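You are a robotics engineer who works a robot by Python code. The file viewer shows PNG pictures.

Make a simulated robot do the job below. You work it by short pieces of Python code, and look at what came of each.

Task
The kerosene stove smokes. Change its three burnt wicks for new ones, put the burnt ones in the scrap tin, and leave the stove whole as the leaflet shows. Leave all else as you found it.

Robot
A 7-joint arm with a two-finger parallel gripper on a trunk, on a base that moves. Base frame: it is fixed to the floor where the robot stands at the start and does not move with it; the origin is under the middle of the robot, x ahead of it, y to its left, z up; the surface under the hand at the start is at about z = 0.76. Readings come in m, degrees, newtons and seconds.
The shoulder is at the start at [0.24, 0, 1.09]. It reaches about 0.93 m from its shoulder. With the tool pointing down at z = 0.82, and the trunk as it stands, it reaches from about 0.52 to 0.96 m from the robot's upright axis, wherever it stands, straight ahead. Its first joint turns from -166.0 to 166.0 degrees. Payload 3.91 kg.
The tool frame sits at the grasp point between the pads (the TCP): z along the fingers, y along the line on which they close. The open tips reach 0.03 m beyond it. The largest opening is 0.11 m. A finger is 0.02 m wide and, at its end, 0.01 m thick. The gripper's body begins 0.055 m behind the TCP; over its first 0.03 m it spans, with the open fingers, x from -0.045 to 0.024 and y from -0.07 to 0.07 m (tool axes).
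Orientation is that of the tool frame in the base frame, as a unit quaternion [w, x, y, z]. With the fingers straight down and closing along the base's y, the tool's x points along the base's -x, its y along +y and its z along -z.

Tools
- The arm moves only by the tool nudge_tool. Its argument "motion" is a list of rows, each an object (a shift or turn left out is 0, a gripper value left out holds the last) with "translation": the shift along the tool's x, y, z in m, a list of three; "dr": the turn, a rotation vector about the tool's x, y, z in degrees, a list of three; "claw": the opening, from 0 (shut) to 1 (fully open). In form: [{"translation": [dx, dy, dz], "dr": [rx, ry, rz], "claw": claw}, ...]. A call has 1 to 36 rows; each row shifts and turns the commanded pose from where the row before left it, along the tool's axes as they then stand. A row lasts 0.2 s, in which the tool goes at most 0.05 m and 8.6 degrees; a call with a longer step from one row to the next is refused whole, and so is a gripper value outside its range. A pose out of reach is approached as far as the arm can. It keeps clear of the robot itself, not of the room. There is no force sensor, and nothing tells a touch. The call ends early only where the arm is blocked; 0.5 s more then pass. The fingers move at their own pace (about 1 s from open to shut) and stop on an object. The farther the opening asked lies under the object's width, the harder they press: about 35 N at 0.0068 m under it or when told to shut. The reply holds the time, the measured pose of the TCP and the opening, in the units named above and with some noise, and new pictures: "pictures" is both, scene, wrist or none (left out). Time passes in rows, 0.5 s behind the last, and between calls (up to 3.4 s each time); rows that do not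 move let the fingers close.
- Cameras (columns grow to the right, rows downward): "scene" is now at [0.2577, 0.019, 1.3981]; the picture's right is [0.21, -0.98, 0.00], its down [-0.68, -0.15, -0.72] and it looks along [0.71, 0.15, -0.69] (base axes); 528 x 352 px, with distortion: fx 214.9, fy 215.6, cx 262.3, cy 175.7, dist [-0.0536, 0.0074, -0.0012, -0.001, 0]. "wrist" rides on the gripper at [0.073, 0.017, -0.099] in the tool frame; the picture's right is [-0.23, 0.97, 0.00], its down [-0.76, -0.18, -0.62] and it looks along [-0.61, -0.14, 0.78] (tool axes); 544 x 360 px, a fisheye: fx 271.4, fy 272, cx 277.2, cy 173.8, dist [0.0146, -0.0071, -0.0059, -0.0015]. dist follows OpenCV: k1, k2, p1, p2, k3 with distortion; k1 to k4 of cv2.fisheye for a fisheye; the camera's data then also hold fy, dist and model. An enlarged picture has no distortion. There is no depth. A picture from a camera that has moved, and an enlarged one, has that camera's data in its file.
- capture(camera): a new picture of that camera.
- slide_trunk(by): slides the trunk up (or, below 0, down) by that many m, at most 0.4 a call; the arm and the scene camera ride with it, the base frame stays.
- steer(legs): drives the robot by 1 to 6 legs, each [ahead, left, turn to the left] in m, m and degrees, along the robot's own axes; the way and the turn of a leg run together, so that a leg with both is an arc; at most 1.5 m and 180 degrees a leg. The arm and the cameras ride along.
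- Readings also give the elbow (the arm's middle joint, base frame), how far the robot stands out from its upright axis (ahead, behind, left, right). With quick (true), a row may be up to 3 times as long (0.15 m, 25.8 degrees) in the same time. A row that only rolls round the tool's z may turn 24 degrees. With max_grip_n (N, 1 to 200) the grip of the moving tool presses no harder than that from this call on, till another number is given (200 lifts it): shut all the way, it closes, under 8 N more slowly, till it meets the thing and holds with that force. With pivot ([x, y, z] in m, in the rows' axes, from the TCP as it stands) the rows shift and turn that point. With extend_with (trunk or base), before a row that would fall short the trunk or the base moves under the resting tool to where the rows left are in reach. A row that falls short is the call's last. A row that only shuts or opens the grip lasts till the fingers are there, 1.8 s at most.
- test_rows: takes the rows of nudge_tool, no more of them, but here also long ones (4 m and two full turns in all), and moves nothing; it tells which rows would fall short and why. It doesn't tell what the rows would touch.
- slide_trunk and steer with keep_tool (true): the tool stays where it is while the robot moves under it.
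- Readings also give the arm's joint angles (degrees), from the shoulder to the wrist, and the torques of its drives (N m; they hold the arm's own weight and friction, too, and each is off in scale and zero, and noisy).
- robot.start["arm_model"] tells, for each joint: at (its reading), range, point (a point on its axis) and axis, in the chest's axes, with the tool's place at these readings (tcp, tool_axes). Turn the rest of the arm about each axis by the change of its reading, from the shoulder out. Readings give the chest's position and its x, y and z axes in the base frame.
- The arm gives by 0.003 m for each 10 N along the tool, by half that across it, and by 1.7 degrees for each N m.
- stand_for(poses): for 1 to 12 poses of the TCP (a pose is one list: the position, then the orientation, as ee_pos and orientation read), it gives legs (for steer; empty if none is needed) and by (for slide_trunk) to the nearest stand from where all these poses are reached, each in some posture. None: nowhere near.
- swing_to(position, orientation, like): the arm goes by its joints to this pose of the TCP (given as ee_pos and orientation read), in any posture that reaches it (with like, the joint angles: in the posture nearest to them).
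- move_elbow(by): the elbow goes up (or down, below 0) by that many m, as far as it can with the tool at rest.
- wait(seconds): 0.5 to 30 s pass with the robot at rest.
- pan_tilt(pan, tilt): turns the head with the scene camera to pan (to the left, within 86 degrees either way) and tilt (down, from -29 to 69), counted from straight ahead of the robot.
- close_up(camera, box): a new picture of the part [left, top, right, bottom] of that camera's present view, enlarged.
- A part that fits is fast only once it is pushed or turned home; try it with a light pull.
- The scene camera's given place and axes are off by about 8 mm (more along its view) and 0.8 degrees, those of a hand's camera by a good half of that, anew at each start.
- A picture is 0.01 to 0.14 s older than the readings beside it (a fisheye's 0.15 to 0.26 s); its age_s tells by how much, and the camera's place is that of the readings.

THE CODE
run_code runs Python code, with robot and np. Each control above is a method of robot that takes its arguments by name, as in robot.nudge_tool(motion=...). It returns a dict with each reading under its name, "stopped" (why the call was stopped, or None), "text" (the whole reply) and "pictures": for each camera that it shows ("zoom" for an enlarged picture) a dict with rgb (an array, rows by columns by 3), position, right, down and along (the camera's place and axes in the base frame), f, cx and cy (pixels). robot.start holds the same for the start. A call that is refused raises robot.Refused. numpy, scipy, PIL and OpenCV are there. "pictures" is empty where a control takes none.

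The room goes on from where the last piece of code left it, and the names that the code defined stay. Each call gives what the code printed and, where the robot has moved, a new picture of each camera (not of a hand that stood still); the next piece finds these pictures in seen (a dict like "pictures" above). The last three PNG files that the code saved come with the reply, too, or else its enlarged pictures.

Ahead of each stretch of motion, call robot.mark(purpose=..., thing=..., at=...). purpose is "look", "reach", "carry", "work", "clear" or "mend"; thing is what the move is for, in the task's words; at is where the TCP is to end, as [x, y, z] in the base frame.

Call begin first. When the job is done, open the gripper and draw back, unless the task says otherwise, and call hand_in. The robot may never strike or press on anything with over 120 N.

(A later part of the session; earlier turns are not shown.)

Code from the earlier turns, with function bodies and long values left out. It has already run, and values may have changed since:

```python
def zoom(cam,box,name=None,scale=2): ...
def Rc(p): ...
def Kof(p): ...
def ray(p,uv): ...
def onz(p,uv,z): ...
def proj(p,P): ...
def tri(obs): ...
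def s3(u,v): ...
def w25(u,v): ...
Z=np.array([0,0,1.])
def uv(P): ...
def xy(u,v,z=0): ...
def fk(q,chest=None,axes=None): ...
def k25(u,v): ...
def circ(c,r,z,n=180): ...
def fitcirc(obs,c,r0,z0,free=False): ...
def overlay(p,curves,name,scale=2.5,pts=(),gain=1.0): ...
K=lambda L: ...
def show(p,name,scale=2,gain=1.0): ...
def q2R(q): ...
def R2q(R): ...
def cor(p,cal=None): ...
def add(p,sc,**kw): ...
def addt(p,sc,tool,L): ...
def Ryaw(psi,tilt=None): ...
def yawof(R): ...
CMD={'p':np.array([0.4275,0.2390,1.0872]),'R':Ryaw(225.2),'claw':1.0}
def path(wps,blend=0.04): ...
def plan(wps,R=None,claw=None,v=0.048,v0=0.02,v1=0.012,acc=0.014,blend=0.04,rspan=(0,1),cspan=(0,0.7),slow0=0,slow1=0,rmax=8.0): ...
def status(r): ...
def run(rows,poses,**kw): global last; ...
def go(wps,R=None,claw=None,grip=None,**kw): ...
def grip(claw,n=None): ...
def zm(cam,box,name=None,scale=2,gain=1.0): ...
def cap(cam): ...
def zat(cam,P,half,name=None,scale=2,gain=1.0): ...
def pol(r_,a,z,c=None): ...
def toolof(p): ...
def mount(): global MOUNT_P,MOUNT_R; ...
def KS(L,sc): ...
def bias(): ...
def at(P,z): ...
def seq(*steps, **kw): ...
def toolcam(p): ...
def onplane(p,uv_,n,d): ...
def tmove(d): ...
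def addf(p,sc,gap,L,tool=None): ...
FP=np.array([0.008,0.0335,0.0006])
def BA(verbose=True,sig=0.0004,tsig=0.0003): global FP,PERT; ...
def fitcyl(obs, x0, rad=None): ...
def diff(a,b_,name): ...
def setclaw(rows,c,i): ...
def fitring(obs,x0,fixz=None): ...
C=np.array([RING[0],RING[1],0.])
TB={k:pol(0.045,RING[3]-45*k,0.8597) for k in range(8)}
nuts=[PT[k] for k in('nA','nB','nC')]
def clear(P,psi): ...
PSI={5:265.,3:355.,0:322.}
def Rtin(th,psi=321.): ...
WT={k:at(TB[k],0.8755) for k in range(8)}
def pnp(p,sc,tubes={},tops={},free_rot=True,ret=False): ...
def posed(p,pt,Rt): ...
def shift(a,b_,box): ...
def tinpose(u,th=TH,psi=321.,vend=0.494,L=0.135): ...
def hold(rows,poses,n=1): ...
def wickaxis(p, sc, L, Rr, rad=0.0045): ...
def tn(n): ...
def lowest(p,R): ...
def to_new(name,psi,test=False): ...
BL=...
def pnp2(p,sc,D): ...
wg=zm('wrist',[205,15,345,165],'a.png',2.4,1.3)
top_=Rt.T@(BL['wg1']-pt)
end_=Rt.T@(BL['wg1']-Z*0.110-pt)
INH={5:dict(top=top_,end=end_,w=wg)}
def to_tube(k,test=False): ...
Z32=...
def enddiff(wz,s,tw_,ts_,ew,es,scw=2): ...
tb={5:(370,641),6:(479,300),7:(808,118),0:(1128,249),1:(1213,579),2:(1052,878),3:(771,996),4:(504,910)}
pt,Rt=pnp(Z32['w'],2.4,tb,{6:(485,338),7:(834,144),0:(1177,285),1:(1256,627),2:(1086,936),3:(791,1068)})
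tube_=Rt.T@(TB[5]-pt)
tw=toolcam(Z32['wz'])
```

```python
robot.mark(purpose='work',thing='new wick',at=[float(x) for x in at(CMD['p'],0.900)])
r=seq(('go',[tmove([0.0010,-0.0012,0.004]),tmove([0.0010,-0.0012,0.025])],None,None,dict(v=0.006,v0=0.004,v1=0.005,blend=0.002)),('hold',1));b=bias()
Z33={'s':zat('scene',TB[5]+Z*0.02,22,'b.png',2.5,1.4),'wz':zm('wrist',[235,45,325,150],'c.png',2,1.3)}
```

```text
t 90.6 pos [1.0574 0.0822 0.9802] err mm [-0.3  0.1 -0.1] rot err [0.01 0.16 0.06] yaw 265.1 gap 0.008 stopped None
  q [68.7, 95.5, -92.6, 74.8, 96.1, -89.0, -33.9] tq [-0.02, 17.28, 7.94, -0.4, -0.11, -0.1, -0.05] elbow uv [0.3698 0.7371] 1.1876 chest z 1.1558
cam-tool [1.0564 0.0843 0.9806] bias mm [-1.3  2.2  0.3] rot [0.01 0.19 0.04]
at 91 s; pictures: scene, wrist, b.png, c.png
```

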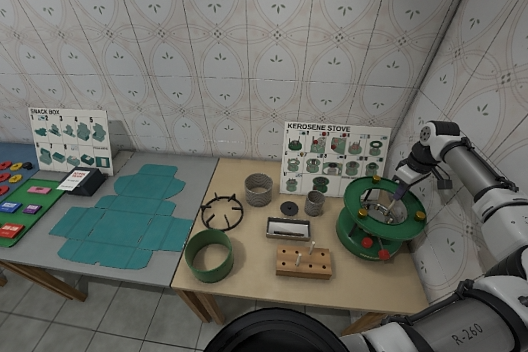

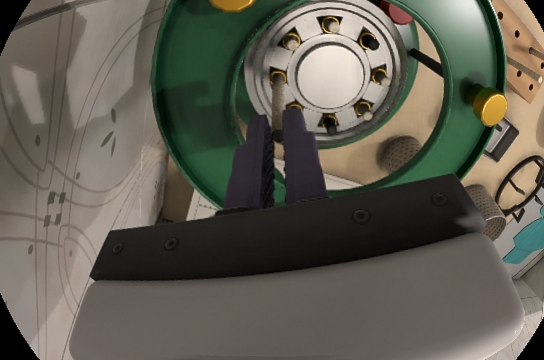

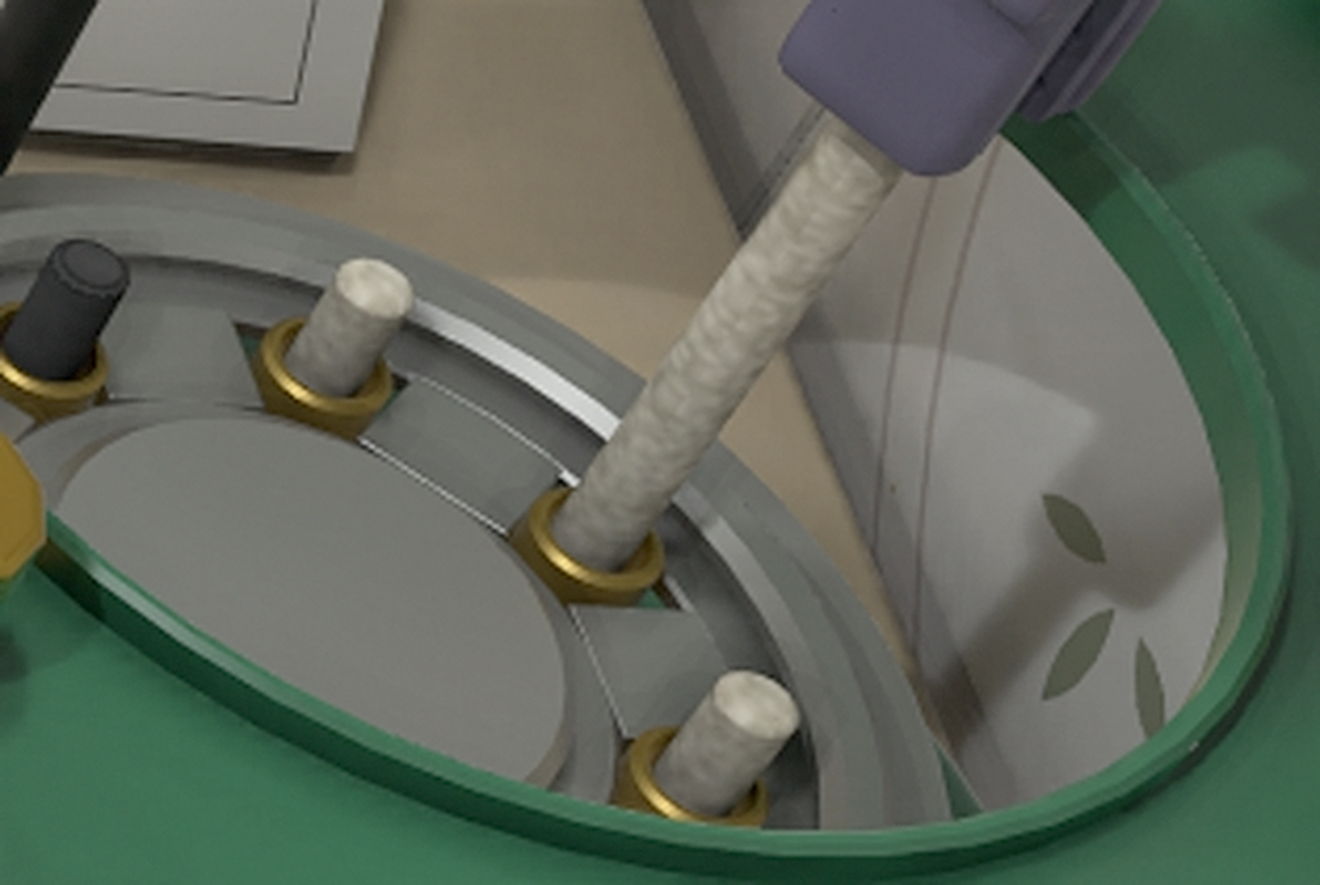

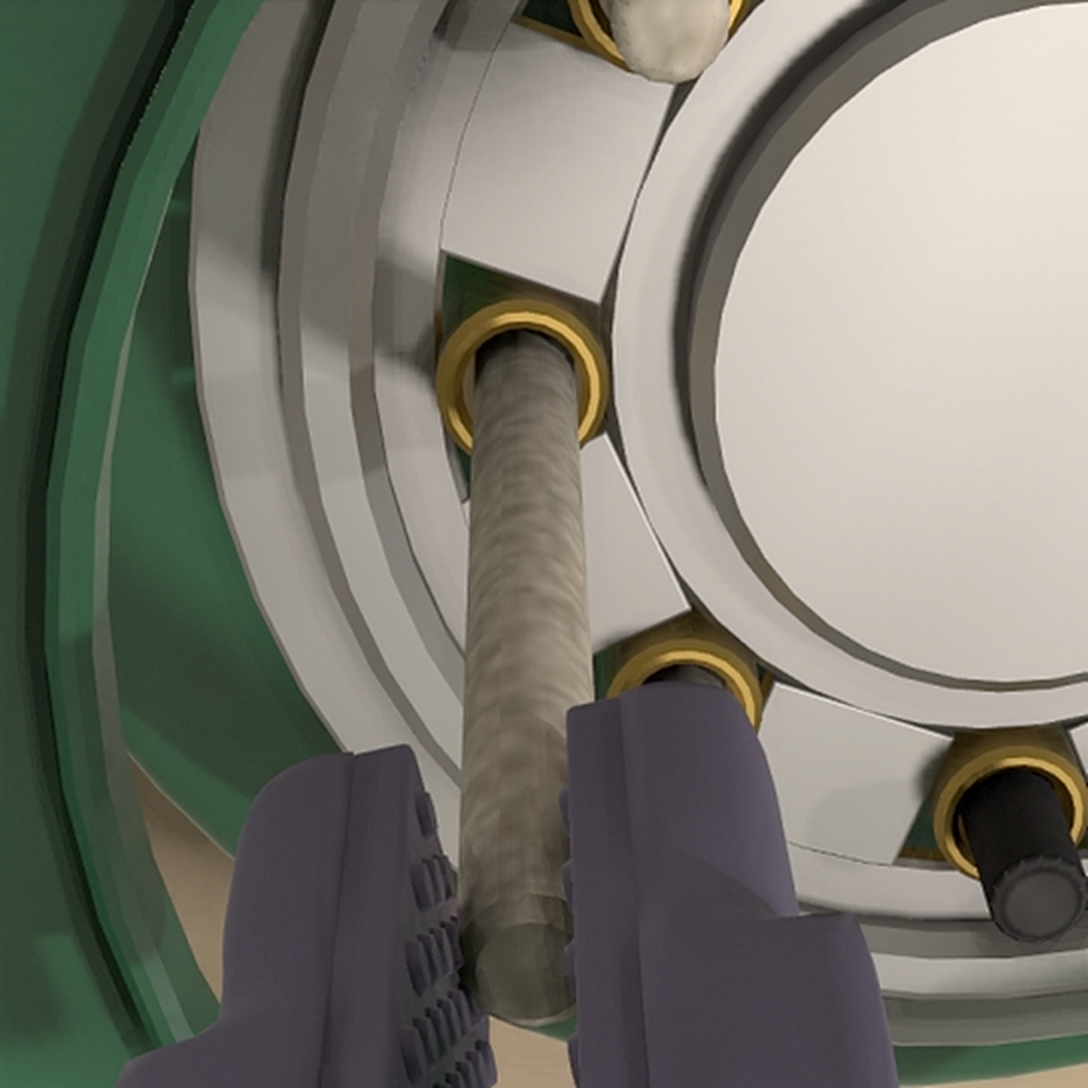

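```python
p0=CMD['p'].copy()
r=seq(('go',[at(p0,0.8980)],None,None,dict(v=0.014,v0=0.008,v1=0.003,slow1=0.005)),('hold',1));b=bias()
Z34={'w':zm('wrist',[235,15,445,205],'a.png',2.4,1.3),'s':zat('scene',TB[5]+Z*0.02,22,'b.png',2.5,1.4)}
```

```text
t 92.5 pos [1.0581 0.0825 0.8998] err mm [0.4 0.4 1.8] rot err [0.08 0.08 0.06] yaw 265.1 gap 0.008 stopped None
  q [68.4, 89.7, -97.0, 74.3, 91.8, -83.2, -34.0] tq [-0.08, 16.32, 6.83, -0.76, -0.25, -0.19, -0.1] elbow uv [0.3701 0.7362] 1.1458 chest z 1.1517
cam-tool [1.0573 0.081  0.9005] bias mm [-0.4 -1.1  2.5] rot [0.09 0.16 0.  ]
at 93 s; pictures: scene, wrist, a.png, b.png
```

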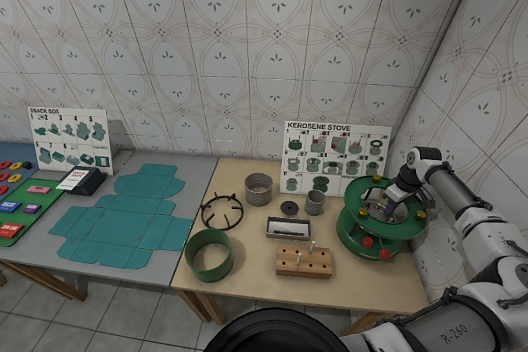

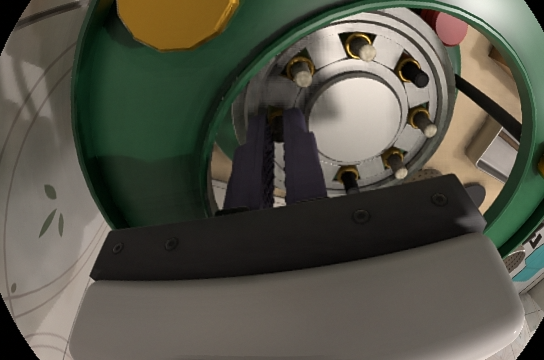

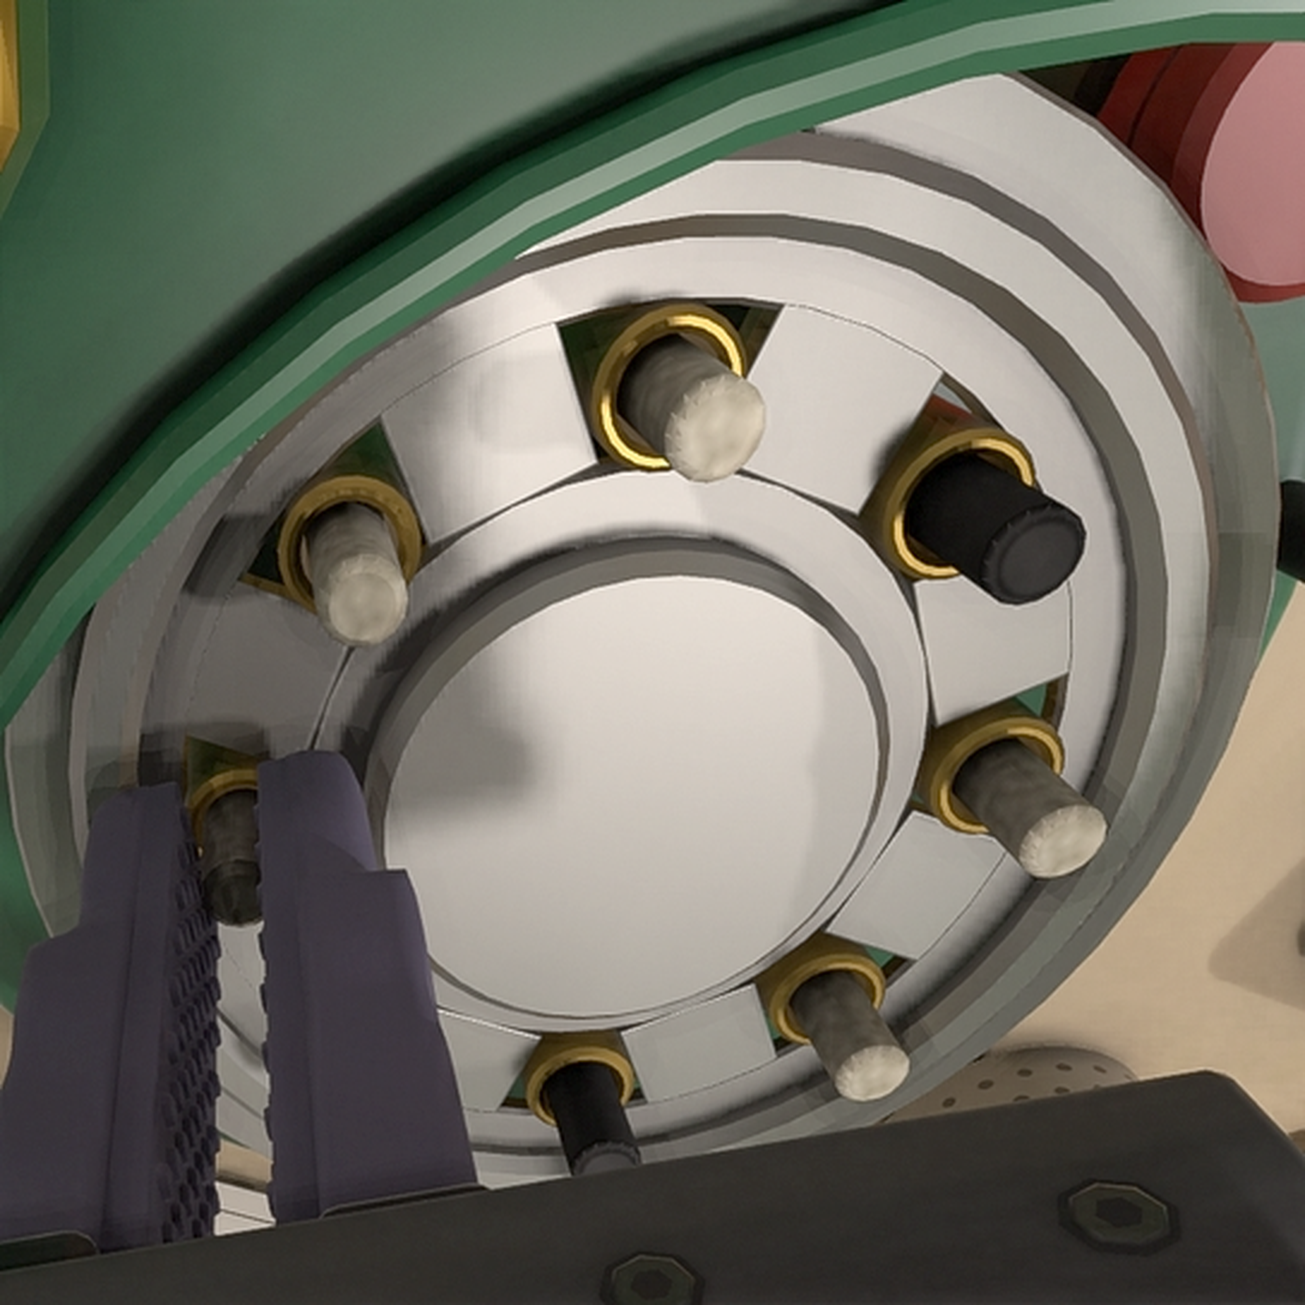

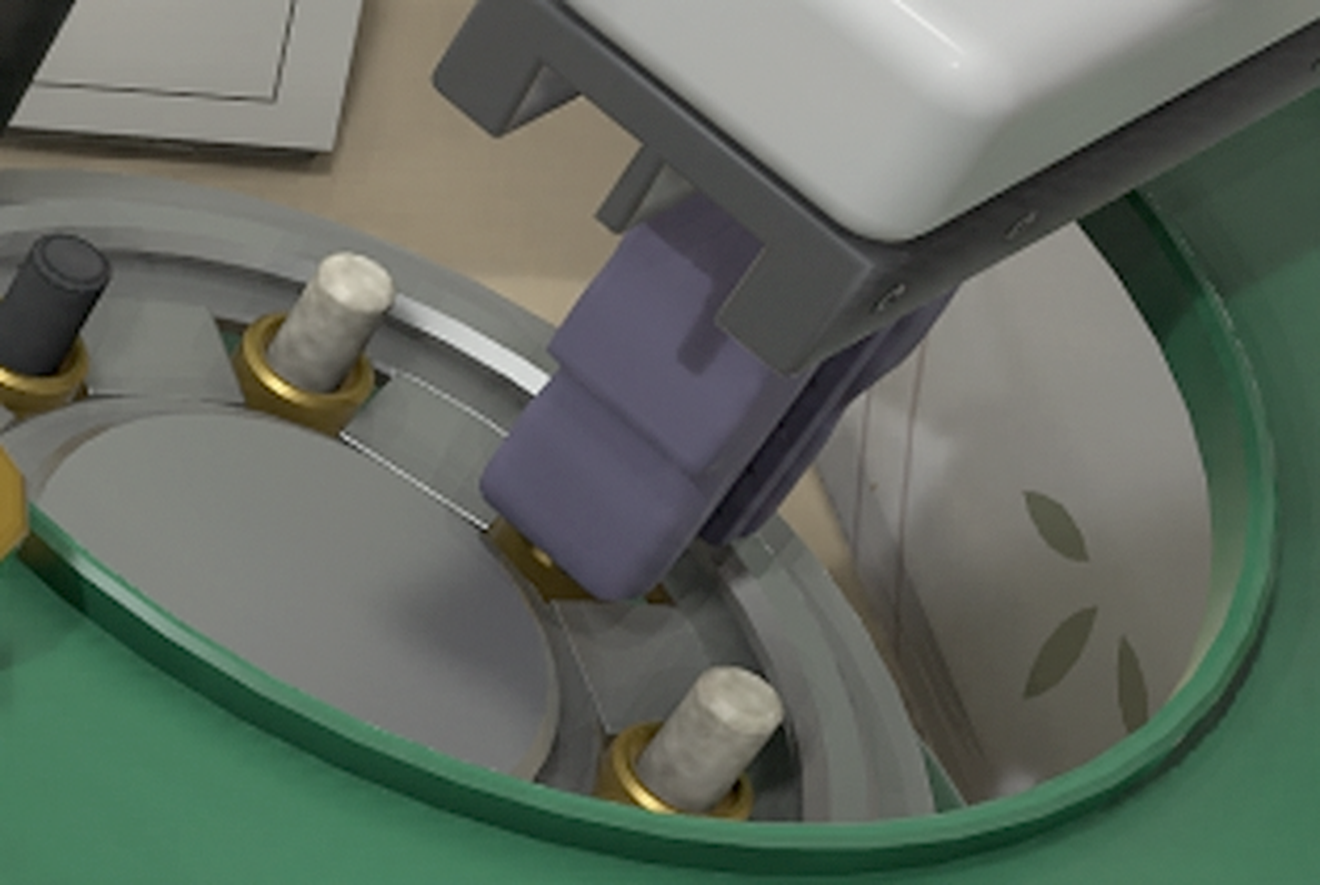

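```python
pt,Rt=pnp(Z34['w'],2.4,{6:(350,544),7:(670,388),0:(961,503),1:(998,774),2:(828,997),3:(581,1087)},{6:(361,602),7:(716,427),0:(1037,557),1:(1062,842),2:(872,1074)})
print('new wick top',pt+Rt@INH[5]['top'],'others',WT[5],'tips z',(pt+Rt@[0,0,FP[1]])[2])
wa=zm('wrist',[235,60,335,160],'a.png',2,1.6)
p0=CMD['p'].copy()
r=seq(('claw',0.0),('hold',1),('go',[at(p0,0.9035)],None,None,dict(v=0.003,v0=0.003,v1=0.003)),('hold',1),max_grip_n=1);b=bias()
wb=zm('wrist',[235,60,335,160],'b.png',2,1.6);diff(wa,wb,'c.png')
```

```text
pnp tool [1.057  0.0825 0.9005] -cmd [-0.65  0.48  2.53] -camtool [-0.24  1.53  0.03] drot [ 0.26 -0.14  0.08] res [0.38 0.04 0.09 0.22 0.24 0.15 0.22 0.11 0.52 0.24 0.2 ]
new wick top [1.057 0.084 0.876] others [1.0563 0.0839 0.8755] tips z 0.8670088112962748
t 93.6 pos [1.0587 0.0834 0.9033] err mm [ 1.   1.3 -0.2] rot err [0.01 0.16 0.06] yaw 265.1 gap 0.008 stopped None
  q [68.3, 89.9, -96.7, 74.2, 92.0, -83.7, -33.9] tq [-0.9, 18.83, 8.31, -0.58, -0.13, 0.03, -0.07] elbow uv [0.3749 0.7352] 1.1479 chest z 1.1515
cam-tool [1.0578 0.0831 0.9042] bias mm [0.1 1.  0.7] rot [ 0.03  0.18 -0.11]
at 94 s; pictures: scene, wrist, a.png, b.png, c.png
```

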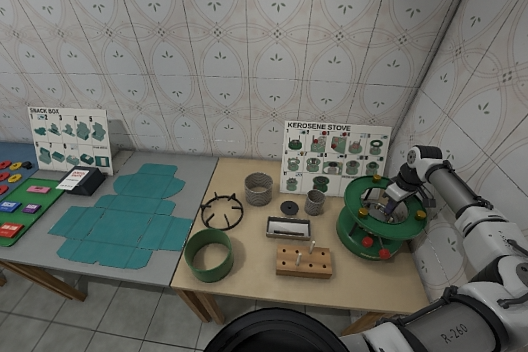

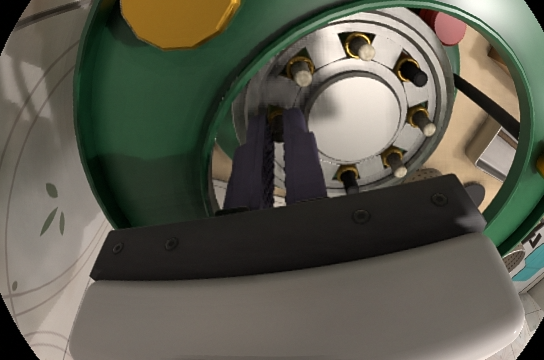

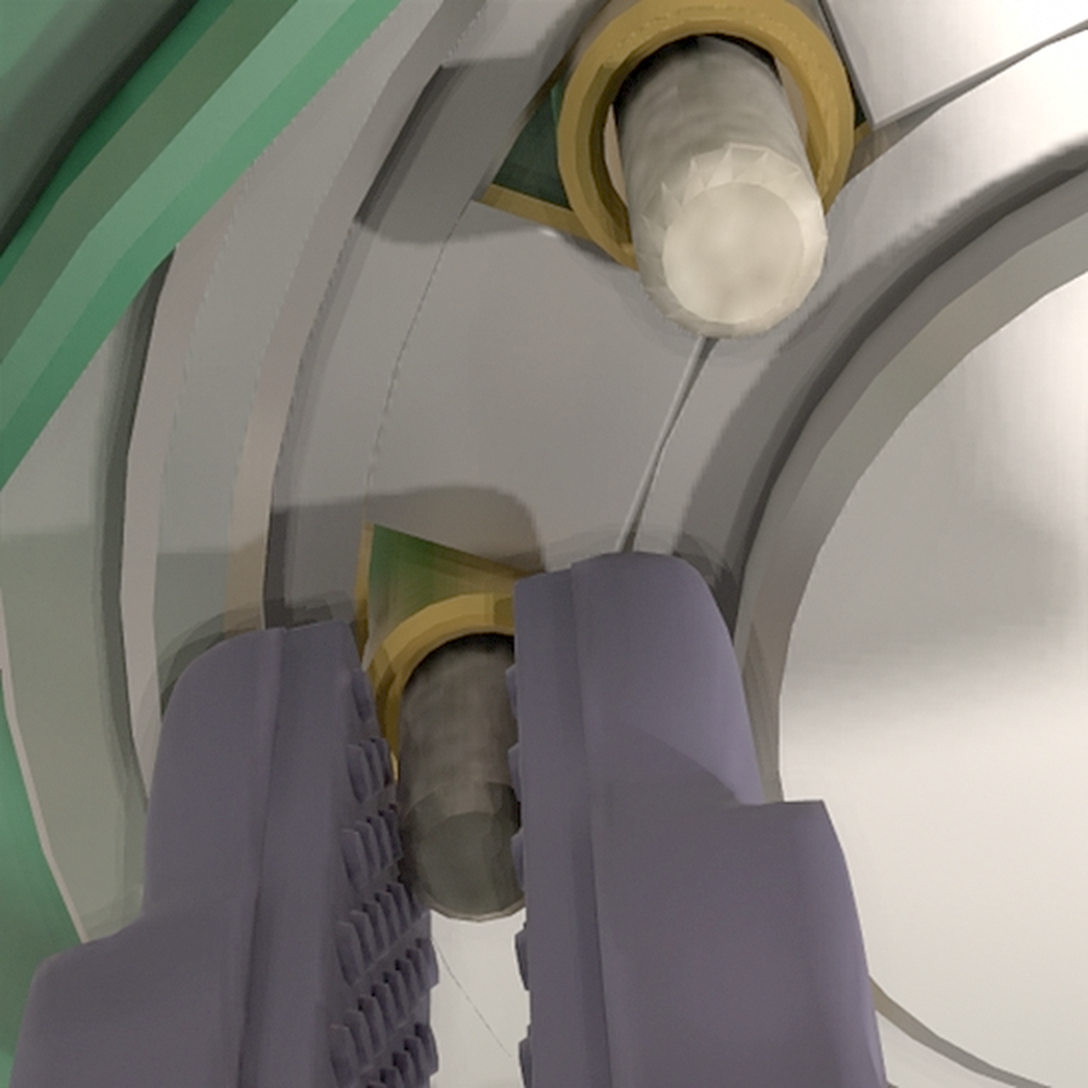

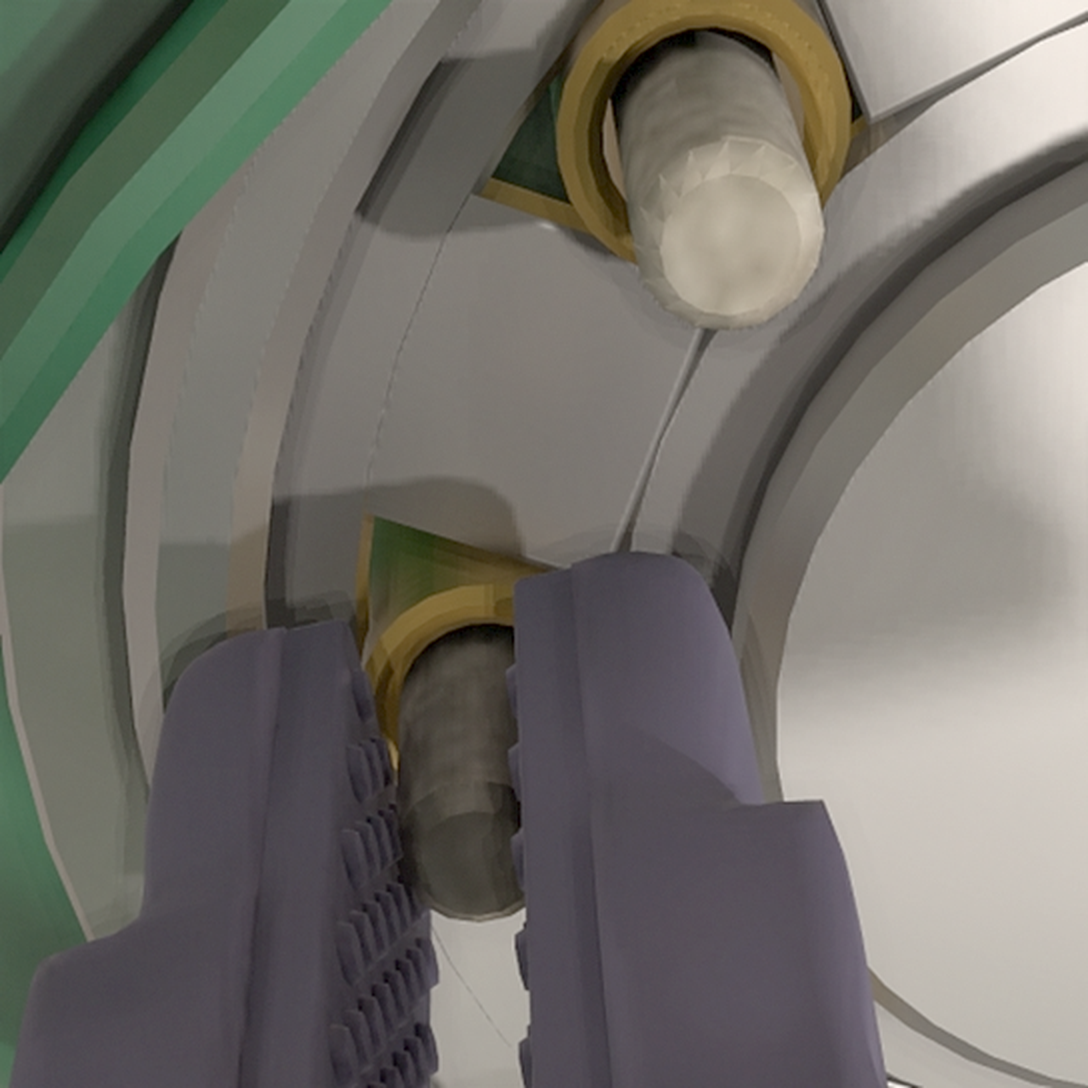

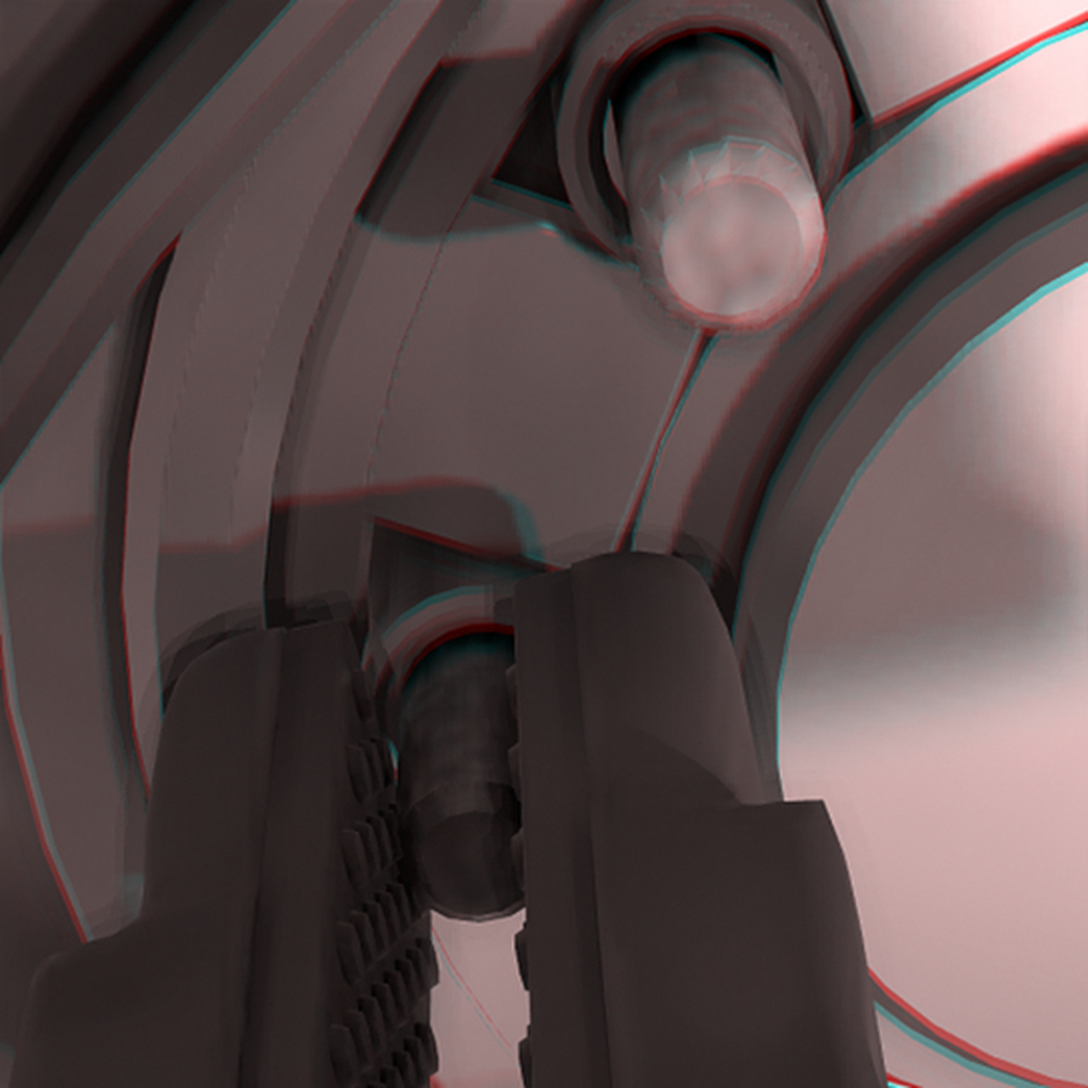

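```python
p0=CMD['p'].copy()
r=seq(('claw',0.0),('go',[at(p0,0.8962)],None,None,dict(v=0.003,v0=0.003,v1=0.002)),('hold',1),max_grip_n=30);b=bias()
wc=zm('wrist',[235,60,335,160]);print('shift vs first press',shift(wa,wc,(290,20,430,190)))
robot.mark(purpose='clear',thing='new wick',at=[float(x) for x in at(p0,0.93)])
rows,poses=plan([at(p0,0.8995)],v=0.004,v0=0.004,v1=0.004);rows=[{'claw':0.015/0.11,'translation':rows[0]['translation']}]
r=run(*hold(rows,poses[-1:],2));b=bias()
Z35={'w':zm('wrist',[235,15,445,205],'a.png',2.4,1.5),'wz':zm('wrist',[235,60,335,160],'b.png',2,1.6)}
```

```text
t 94.7 pos [1.0589 0.0824 0.8988] err mm [1.2 0.3 2.6] rot err [0.08 0.08 0.06] yaw 265.1 gap 0.008 stopped None
  q [68.3, 89.5, -96.8, 74.2, 91.6, -83.4, -33.9] tq [-0.61, 15.04, 5.46, -0.19, -0.14, 0.01, -0.09] elbow uv [0.3708 0.7385] 1.1472 chest z 1.1518
cam-tool [1.0572 0.0827 0.9006] bias mm [-0.5  0.6  4.4] rot [-0.02  0.13 -0.16]
shift vs first press (array([-1.48, -3.51], dtype=float32), 0.996)
t 95.4 pos [1.0593 0.0831 0.8995] err mm [1.6 1.  0. ] rot err [0.01 0.16 0.06] yaw 265.1 gap 0.0148 stopped None
  q [68.2, 89.6, -96.7, 74.1, 91.6, -83.5, -33.9] tq [-0.52, 17.73, 7.89, -0.2, -0.1, -0.11, -0.07] elbow uv [0.3708 0.7385] 1.1472 chest z 1.1518
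cam-tool [1.0571 0.0836 0.9007] bias mm [-0.6  1.6  1.2] rot [-0.07  0.13 -0.04]
at 96 s; pictures: scene, wrist, a.png, b.png
```

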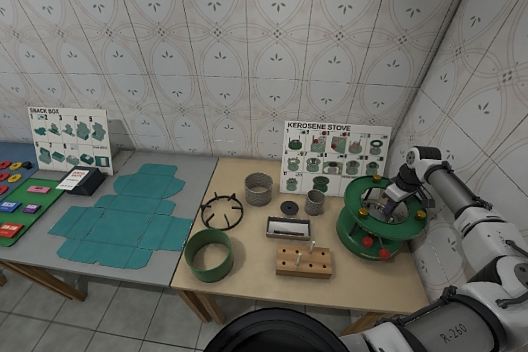

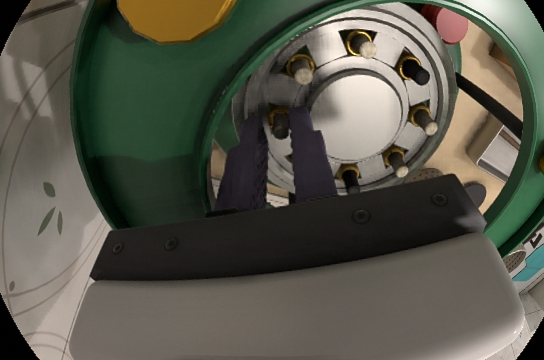

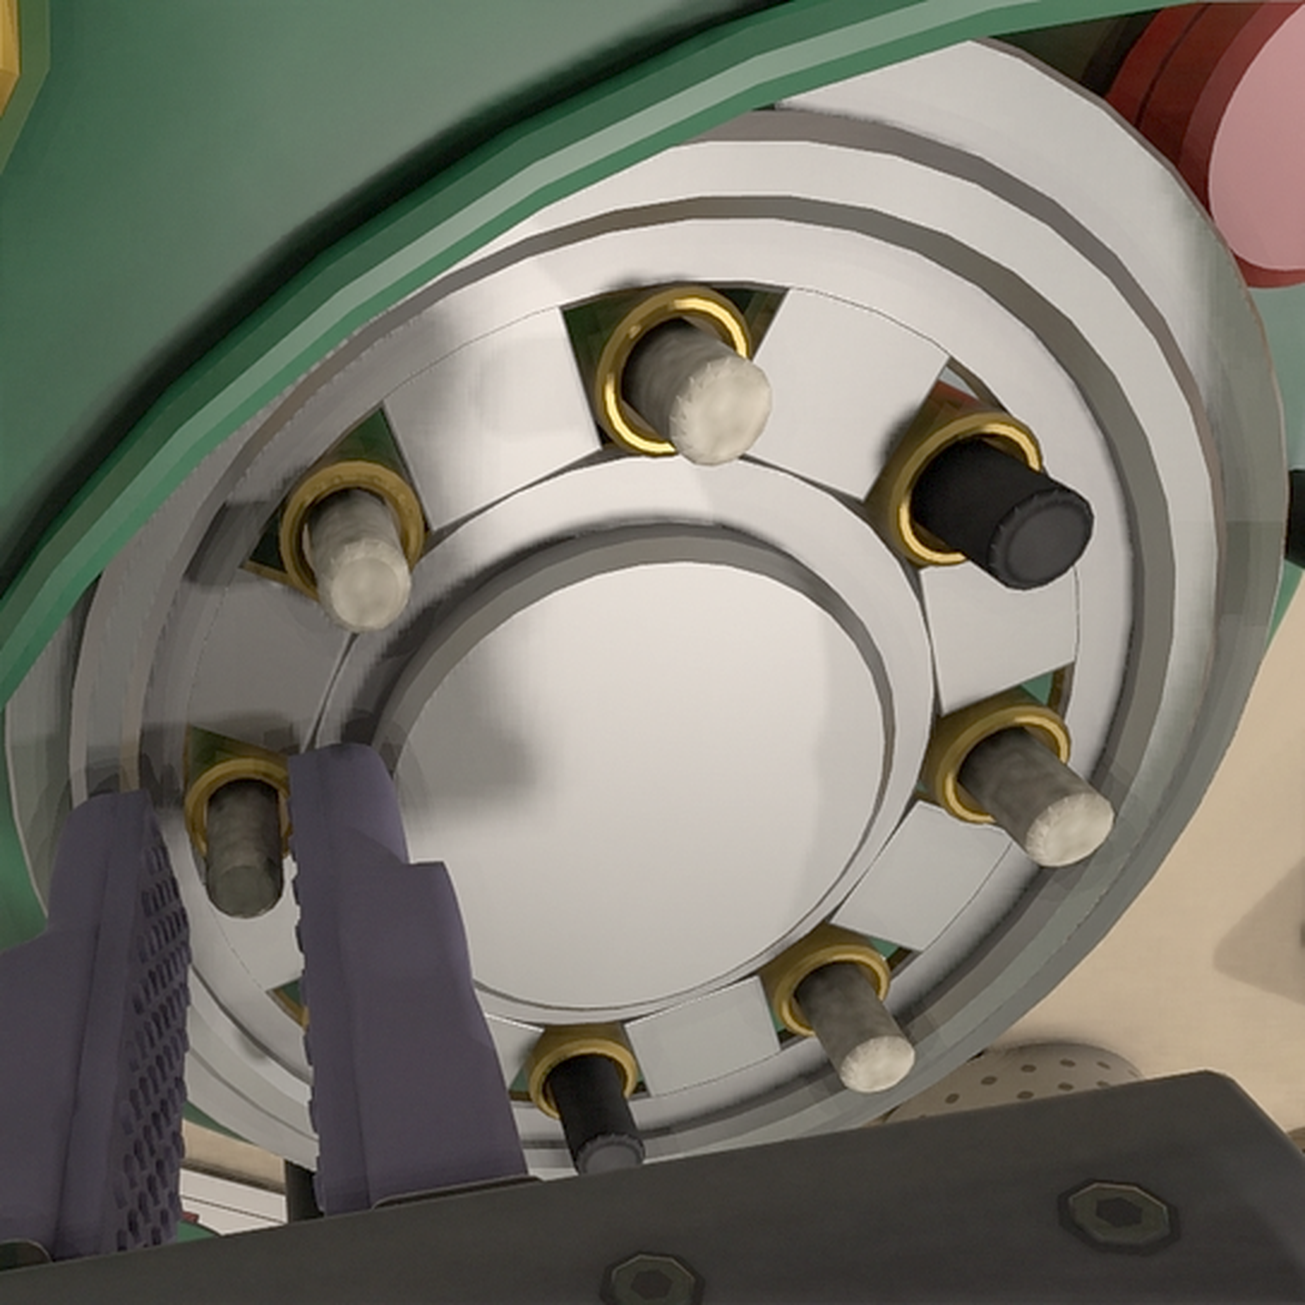

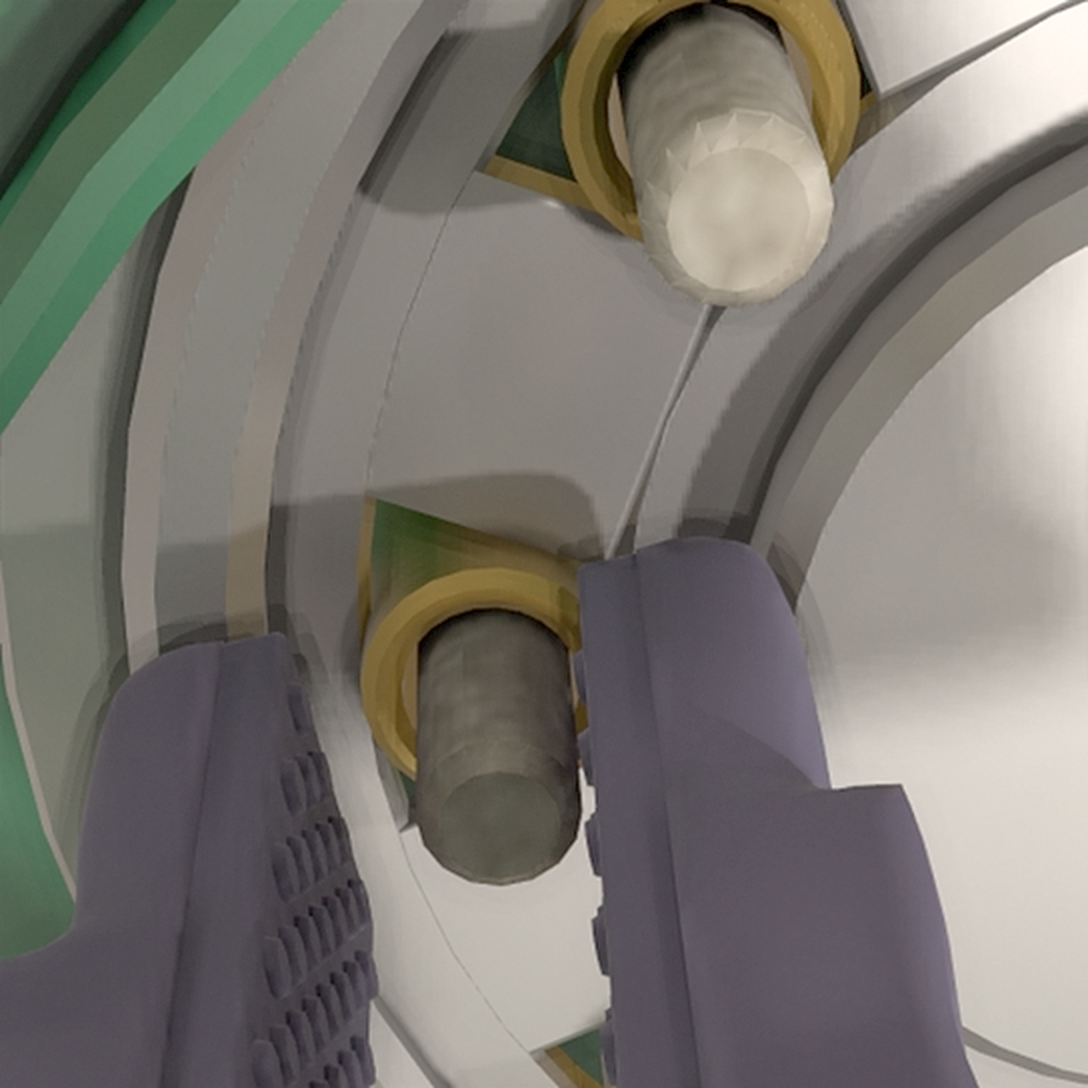

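```python
print(CMD)
W=cap('wrist');S=cap('scene')
show(W,'w.png',2);
s=zat('scene',at(C,0.89),45,'s.png',2)
```

```text
{'p': array([1.0577, 0.0821, 0.8995]), 'R': array([[-0.0872, -0.9962, -0.    ],
       [-0.9962,  0.0872,  0.    ],
       [ 0.    , -0.    , -1.    ]]), 'claw': 0.13636363636363635}
at 96 s; pictures: w.png, s.png
```

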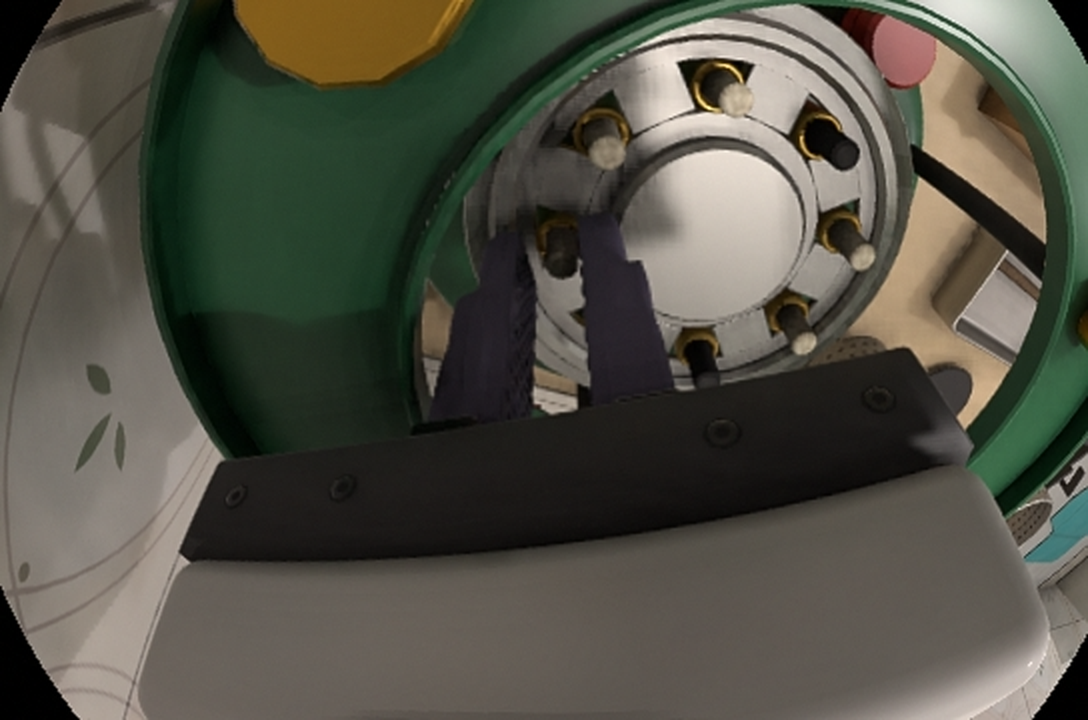

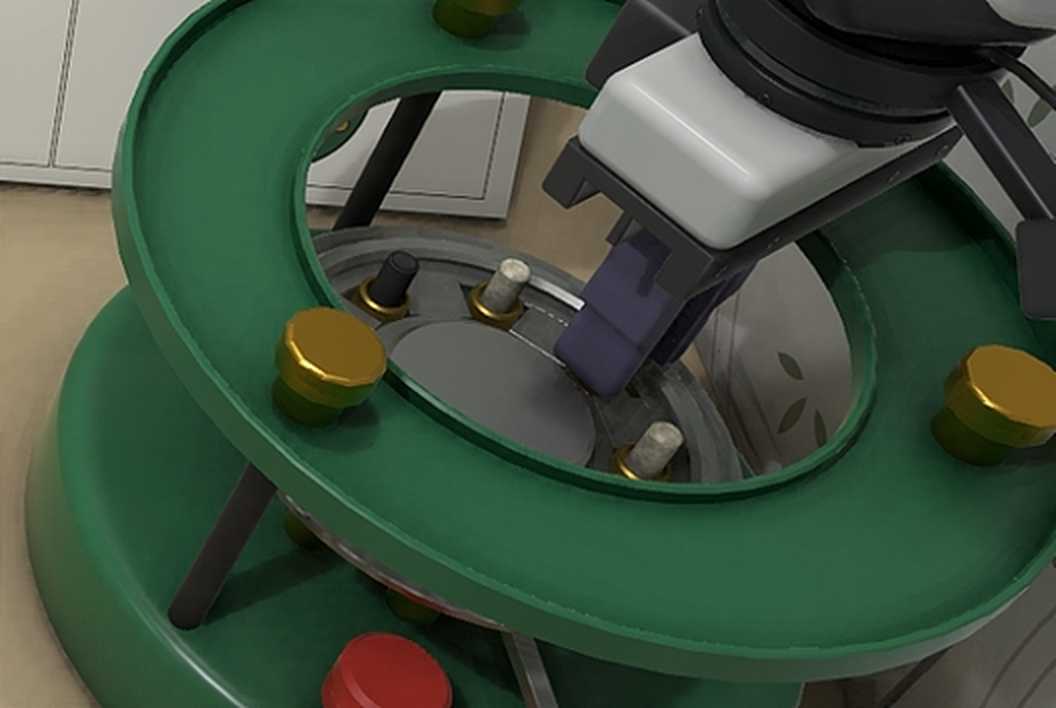

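```python
p0=CMD['p'].copy();H=at(TB[3],0.925)
rows,poses=plan([at(p0,0.935),at(H,0.935),H],Ryaw(PSI[3]),blend=[0.012,0.008],v0=0.012,v1=0.006,rspan=(0.2,0.95))
print(len(rows),robot.test_rows(motion=rows)['text'])
for p,R in poses: print(np.round(p,4),round(yawof(R),1),round(np.hypot(*(p-C)[:2]),4))
robot.mark(purpose='reach',thing='burnt wick',at=[float(x) for x in at(H,0.899)])
run(*hold(rows,poses))
w=zm('wrist',[190,20,450,220],'w.png',2,1.3)
s=zat('scene',at(TB[3],0.88),30,'s.png',2,1.3)
```

```text
13 every row is in reach
[1.0577 0.0821 0.9183] 265.0 0.0468
[1.0575 0.0824 0.9266] 272.3 0.0466
[1.0558 0.0851 0.9325] 280.2 0.0443
[1.0526 0.0905 0.9349] 288.2 0.0402
[1.0491 0.0964 0.935 ] 296.1 0.0364
[1.0456 0.1023 0.935 ] 304.0 0.0337
[1.0421 0.1081 0.935 ] 311.9 0.0322
[1.0385 0.114  0.935 ] 319.8 0.0321
[1.035  0.1199 0.935 ] 327.7 0.0334
[1.0315 0.1258 0.935 ] 335.6 0.036
[1.028  0.1316 0.935 ] 343.5 0.0397
[1.0247 0.137  0.9329] 351.4 0.0437
[1.0238 0.1386 0.925 ] 355.0 0.045
t 98.8 pos [1.0233 0.14   0.9247] err mm [-0.5  1.4 -0.3] rot err [-0.11  0.12 -0.16] yaw 354.8 gap 0.0148 stopped None
  q [64.9, 90.1, -94.8, 79.6, 90.9, -85.4, -115.0] tq [-0.21, 17.45, 8.44, 0.33, -0.05, -0.22, -0.01] elbow uv [0.3912 0.7296] 1.1585 chest z 1.1609
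at 99 s; pictures: scene, wrist, w.png, s.png
```

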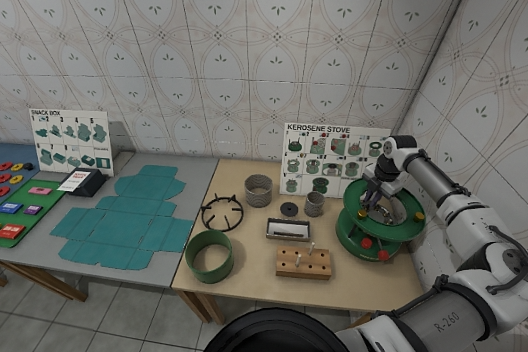

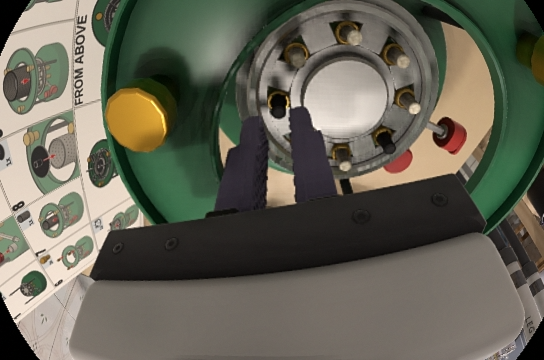

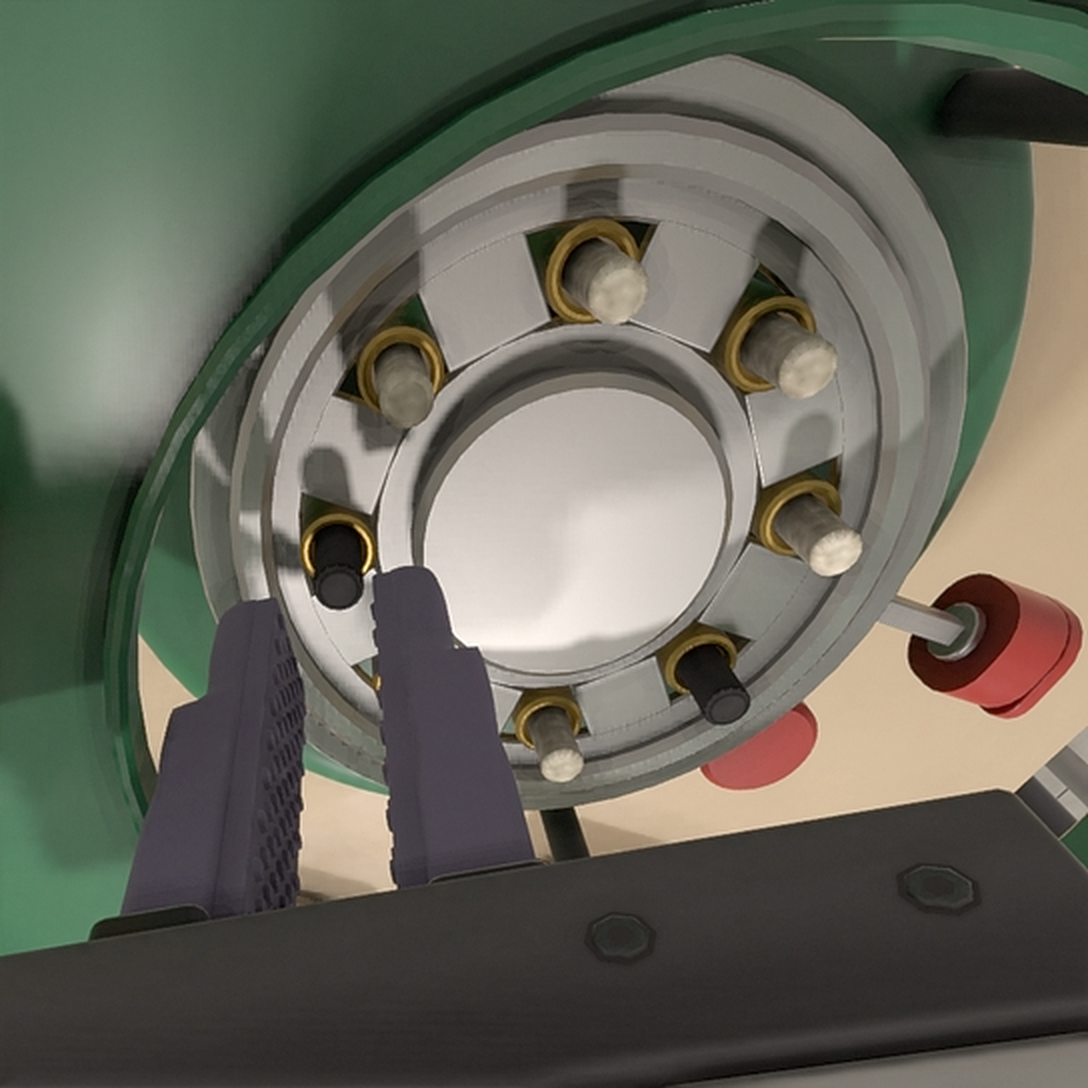

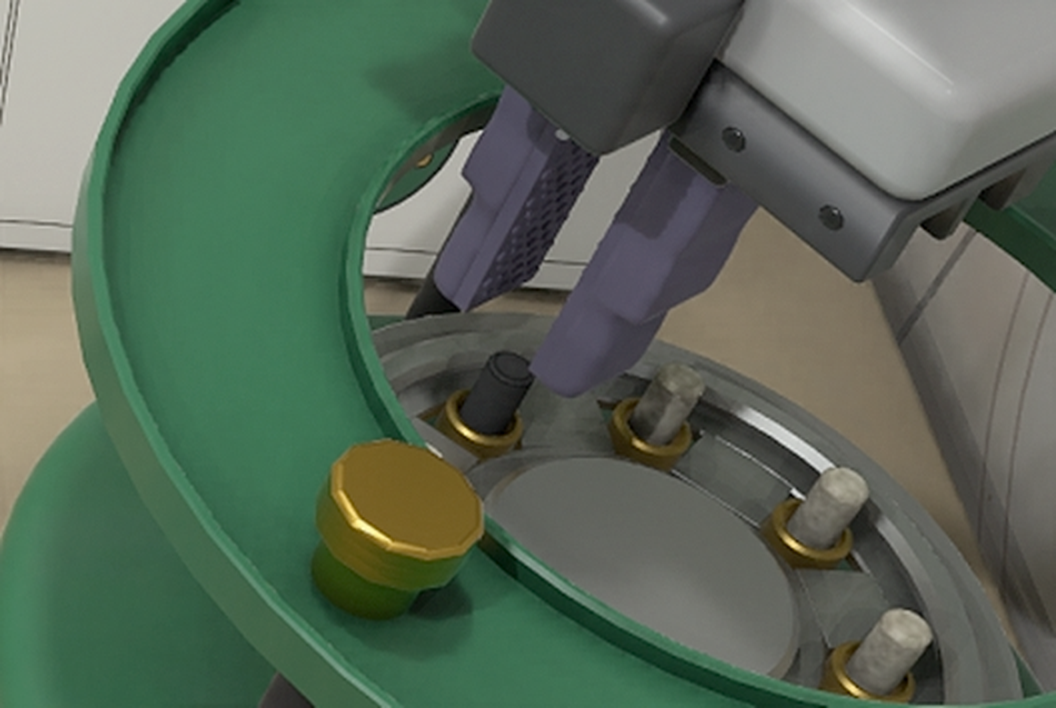

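```python
pp,RR=pnp(w,2,{3:(338,547),4:(402,368),5:(595,271),6:(772,342),7:(799,517),0:(700,660),1:(548,717)},{3:(338,586),4:(405,399),5:(617,292),6:(808,367),7:(836,551),0:(726,702),1:(562,763)})
print('wick in tool mm',RR.T@(WT[3]-pp)*1000)
# heights of the wick tops from both cameras
w_,s_=cor(w),cor(s)
for k,a,b in [(3,(338,586),(509,368)),(4,(405,399),(682,381)),(5,(617,292),(843,486)),(6,(808,367),(906,628))]:
    P,e=tri([(w_,KS([a],2)[0]),(s_,KS([b],2)[0])]);print(k,P,np.round(np.array(e)*1000,2))
```

```text
pnp tool [1.0227 0.1396 0.9256] -cmd [-1.1   0.97  0.57] -camtool [ 1.23 -0.23  0.56] drot [0.18 0.59 0.02] res [0.09 0.49 0.34 0.23 0.28 0.29 0.65 0.48 0.43 0.31 0.12 0.1  0.17 0.22]
wick in tool mm [ 1.7594  0.9525 50.0501]
3 [1.0234 0.1388 0.8765] [0.02 0.02]
4 [1.0509 0.118  0.8761] [0.52 0.52]
5 [1.0554 0.0838 0.8758] [0.3 0.3]
6 [1.0354 0.0566 0.876 ] [0.22 0.22]
at 99 s; pictures: none, as the robot has not moved
```

```python
G=at(TB[3],0.9)+np.array([0.0010,-0.0009,0])
robot.mark(purpose='reach',thing='burnt wick',at=[float(x) for x in G])
seq(('go',[at(G,0.915),G],None,None,dict(v0=0.012,v1=0.005,blend=0.005)),('hold',1))
grip(0,1)
w0=zm('wrist',[220,40,400,200],'w0.png',2,1.5)
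s0=zat('scene',at(TB[3],0.88),24,'s0.png',2,1.5)
```

```text
t 99.6 pos [1.0247 0.1375 0.8994] err mm [-0.1 -0.2 -0.6] rot err [-0.11  0.12 -0.27] yaw 354.7 gap 0.0148 stopped None
  q [64.8, 87.8, -95.9, 79.1, 89.0, -83.9, -115.2] tq [-0.05, 17.38, 8.11, 0.44, -0.13, -0.1, -0.03] elbow uv [0.3922 0.7279] 1.1437 chest z 1.1609
t 102.2 pos [1.0241 0.1391 0.9006] err mm [-0.7  1.4  0.6] rot err [ 0.    0.11 -0.27] yaw 354.7 gap 0.0085 stopped None
  q [64.9, 87.9, -95.8, 79.1, 88.9, -83.9, -115.2] tq [-0.4, 17.48, 8.41, 0.36, -0.04, -0.17, -0.04] elbow uv [0.3922 0.7279] 1.1437 chest z 1.1608
at 102 s; pictures: scene, wrist, w0.png, s0.png
```

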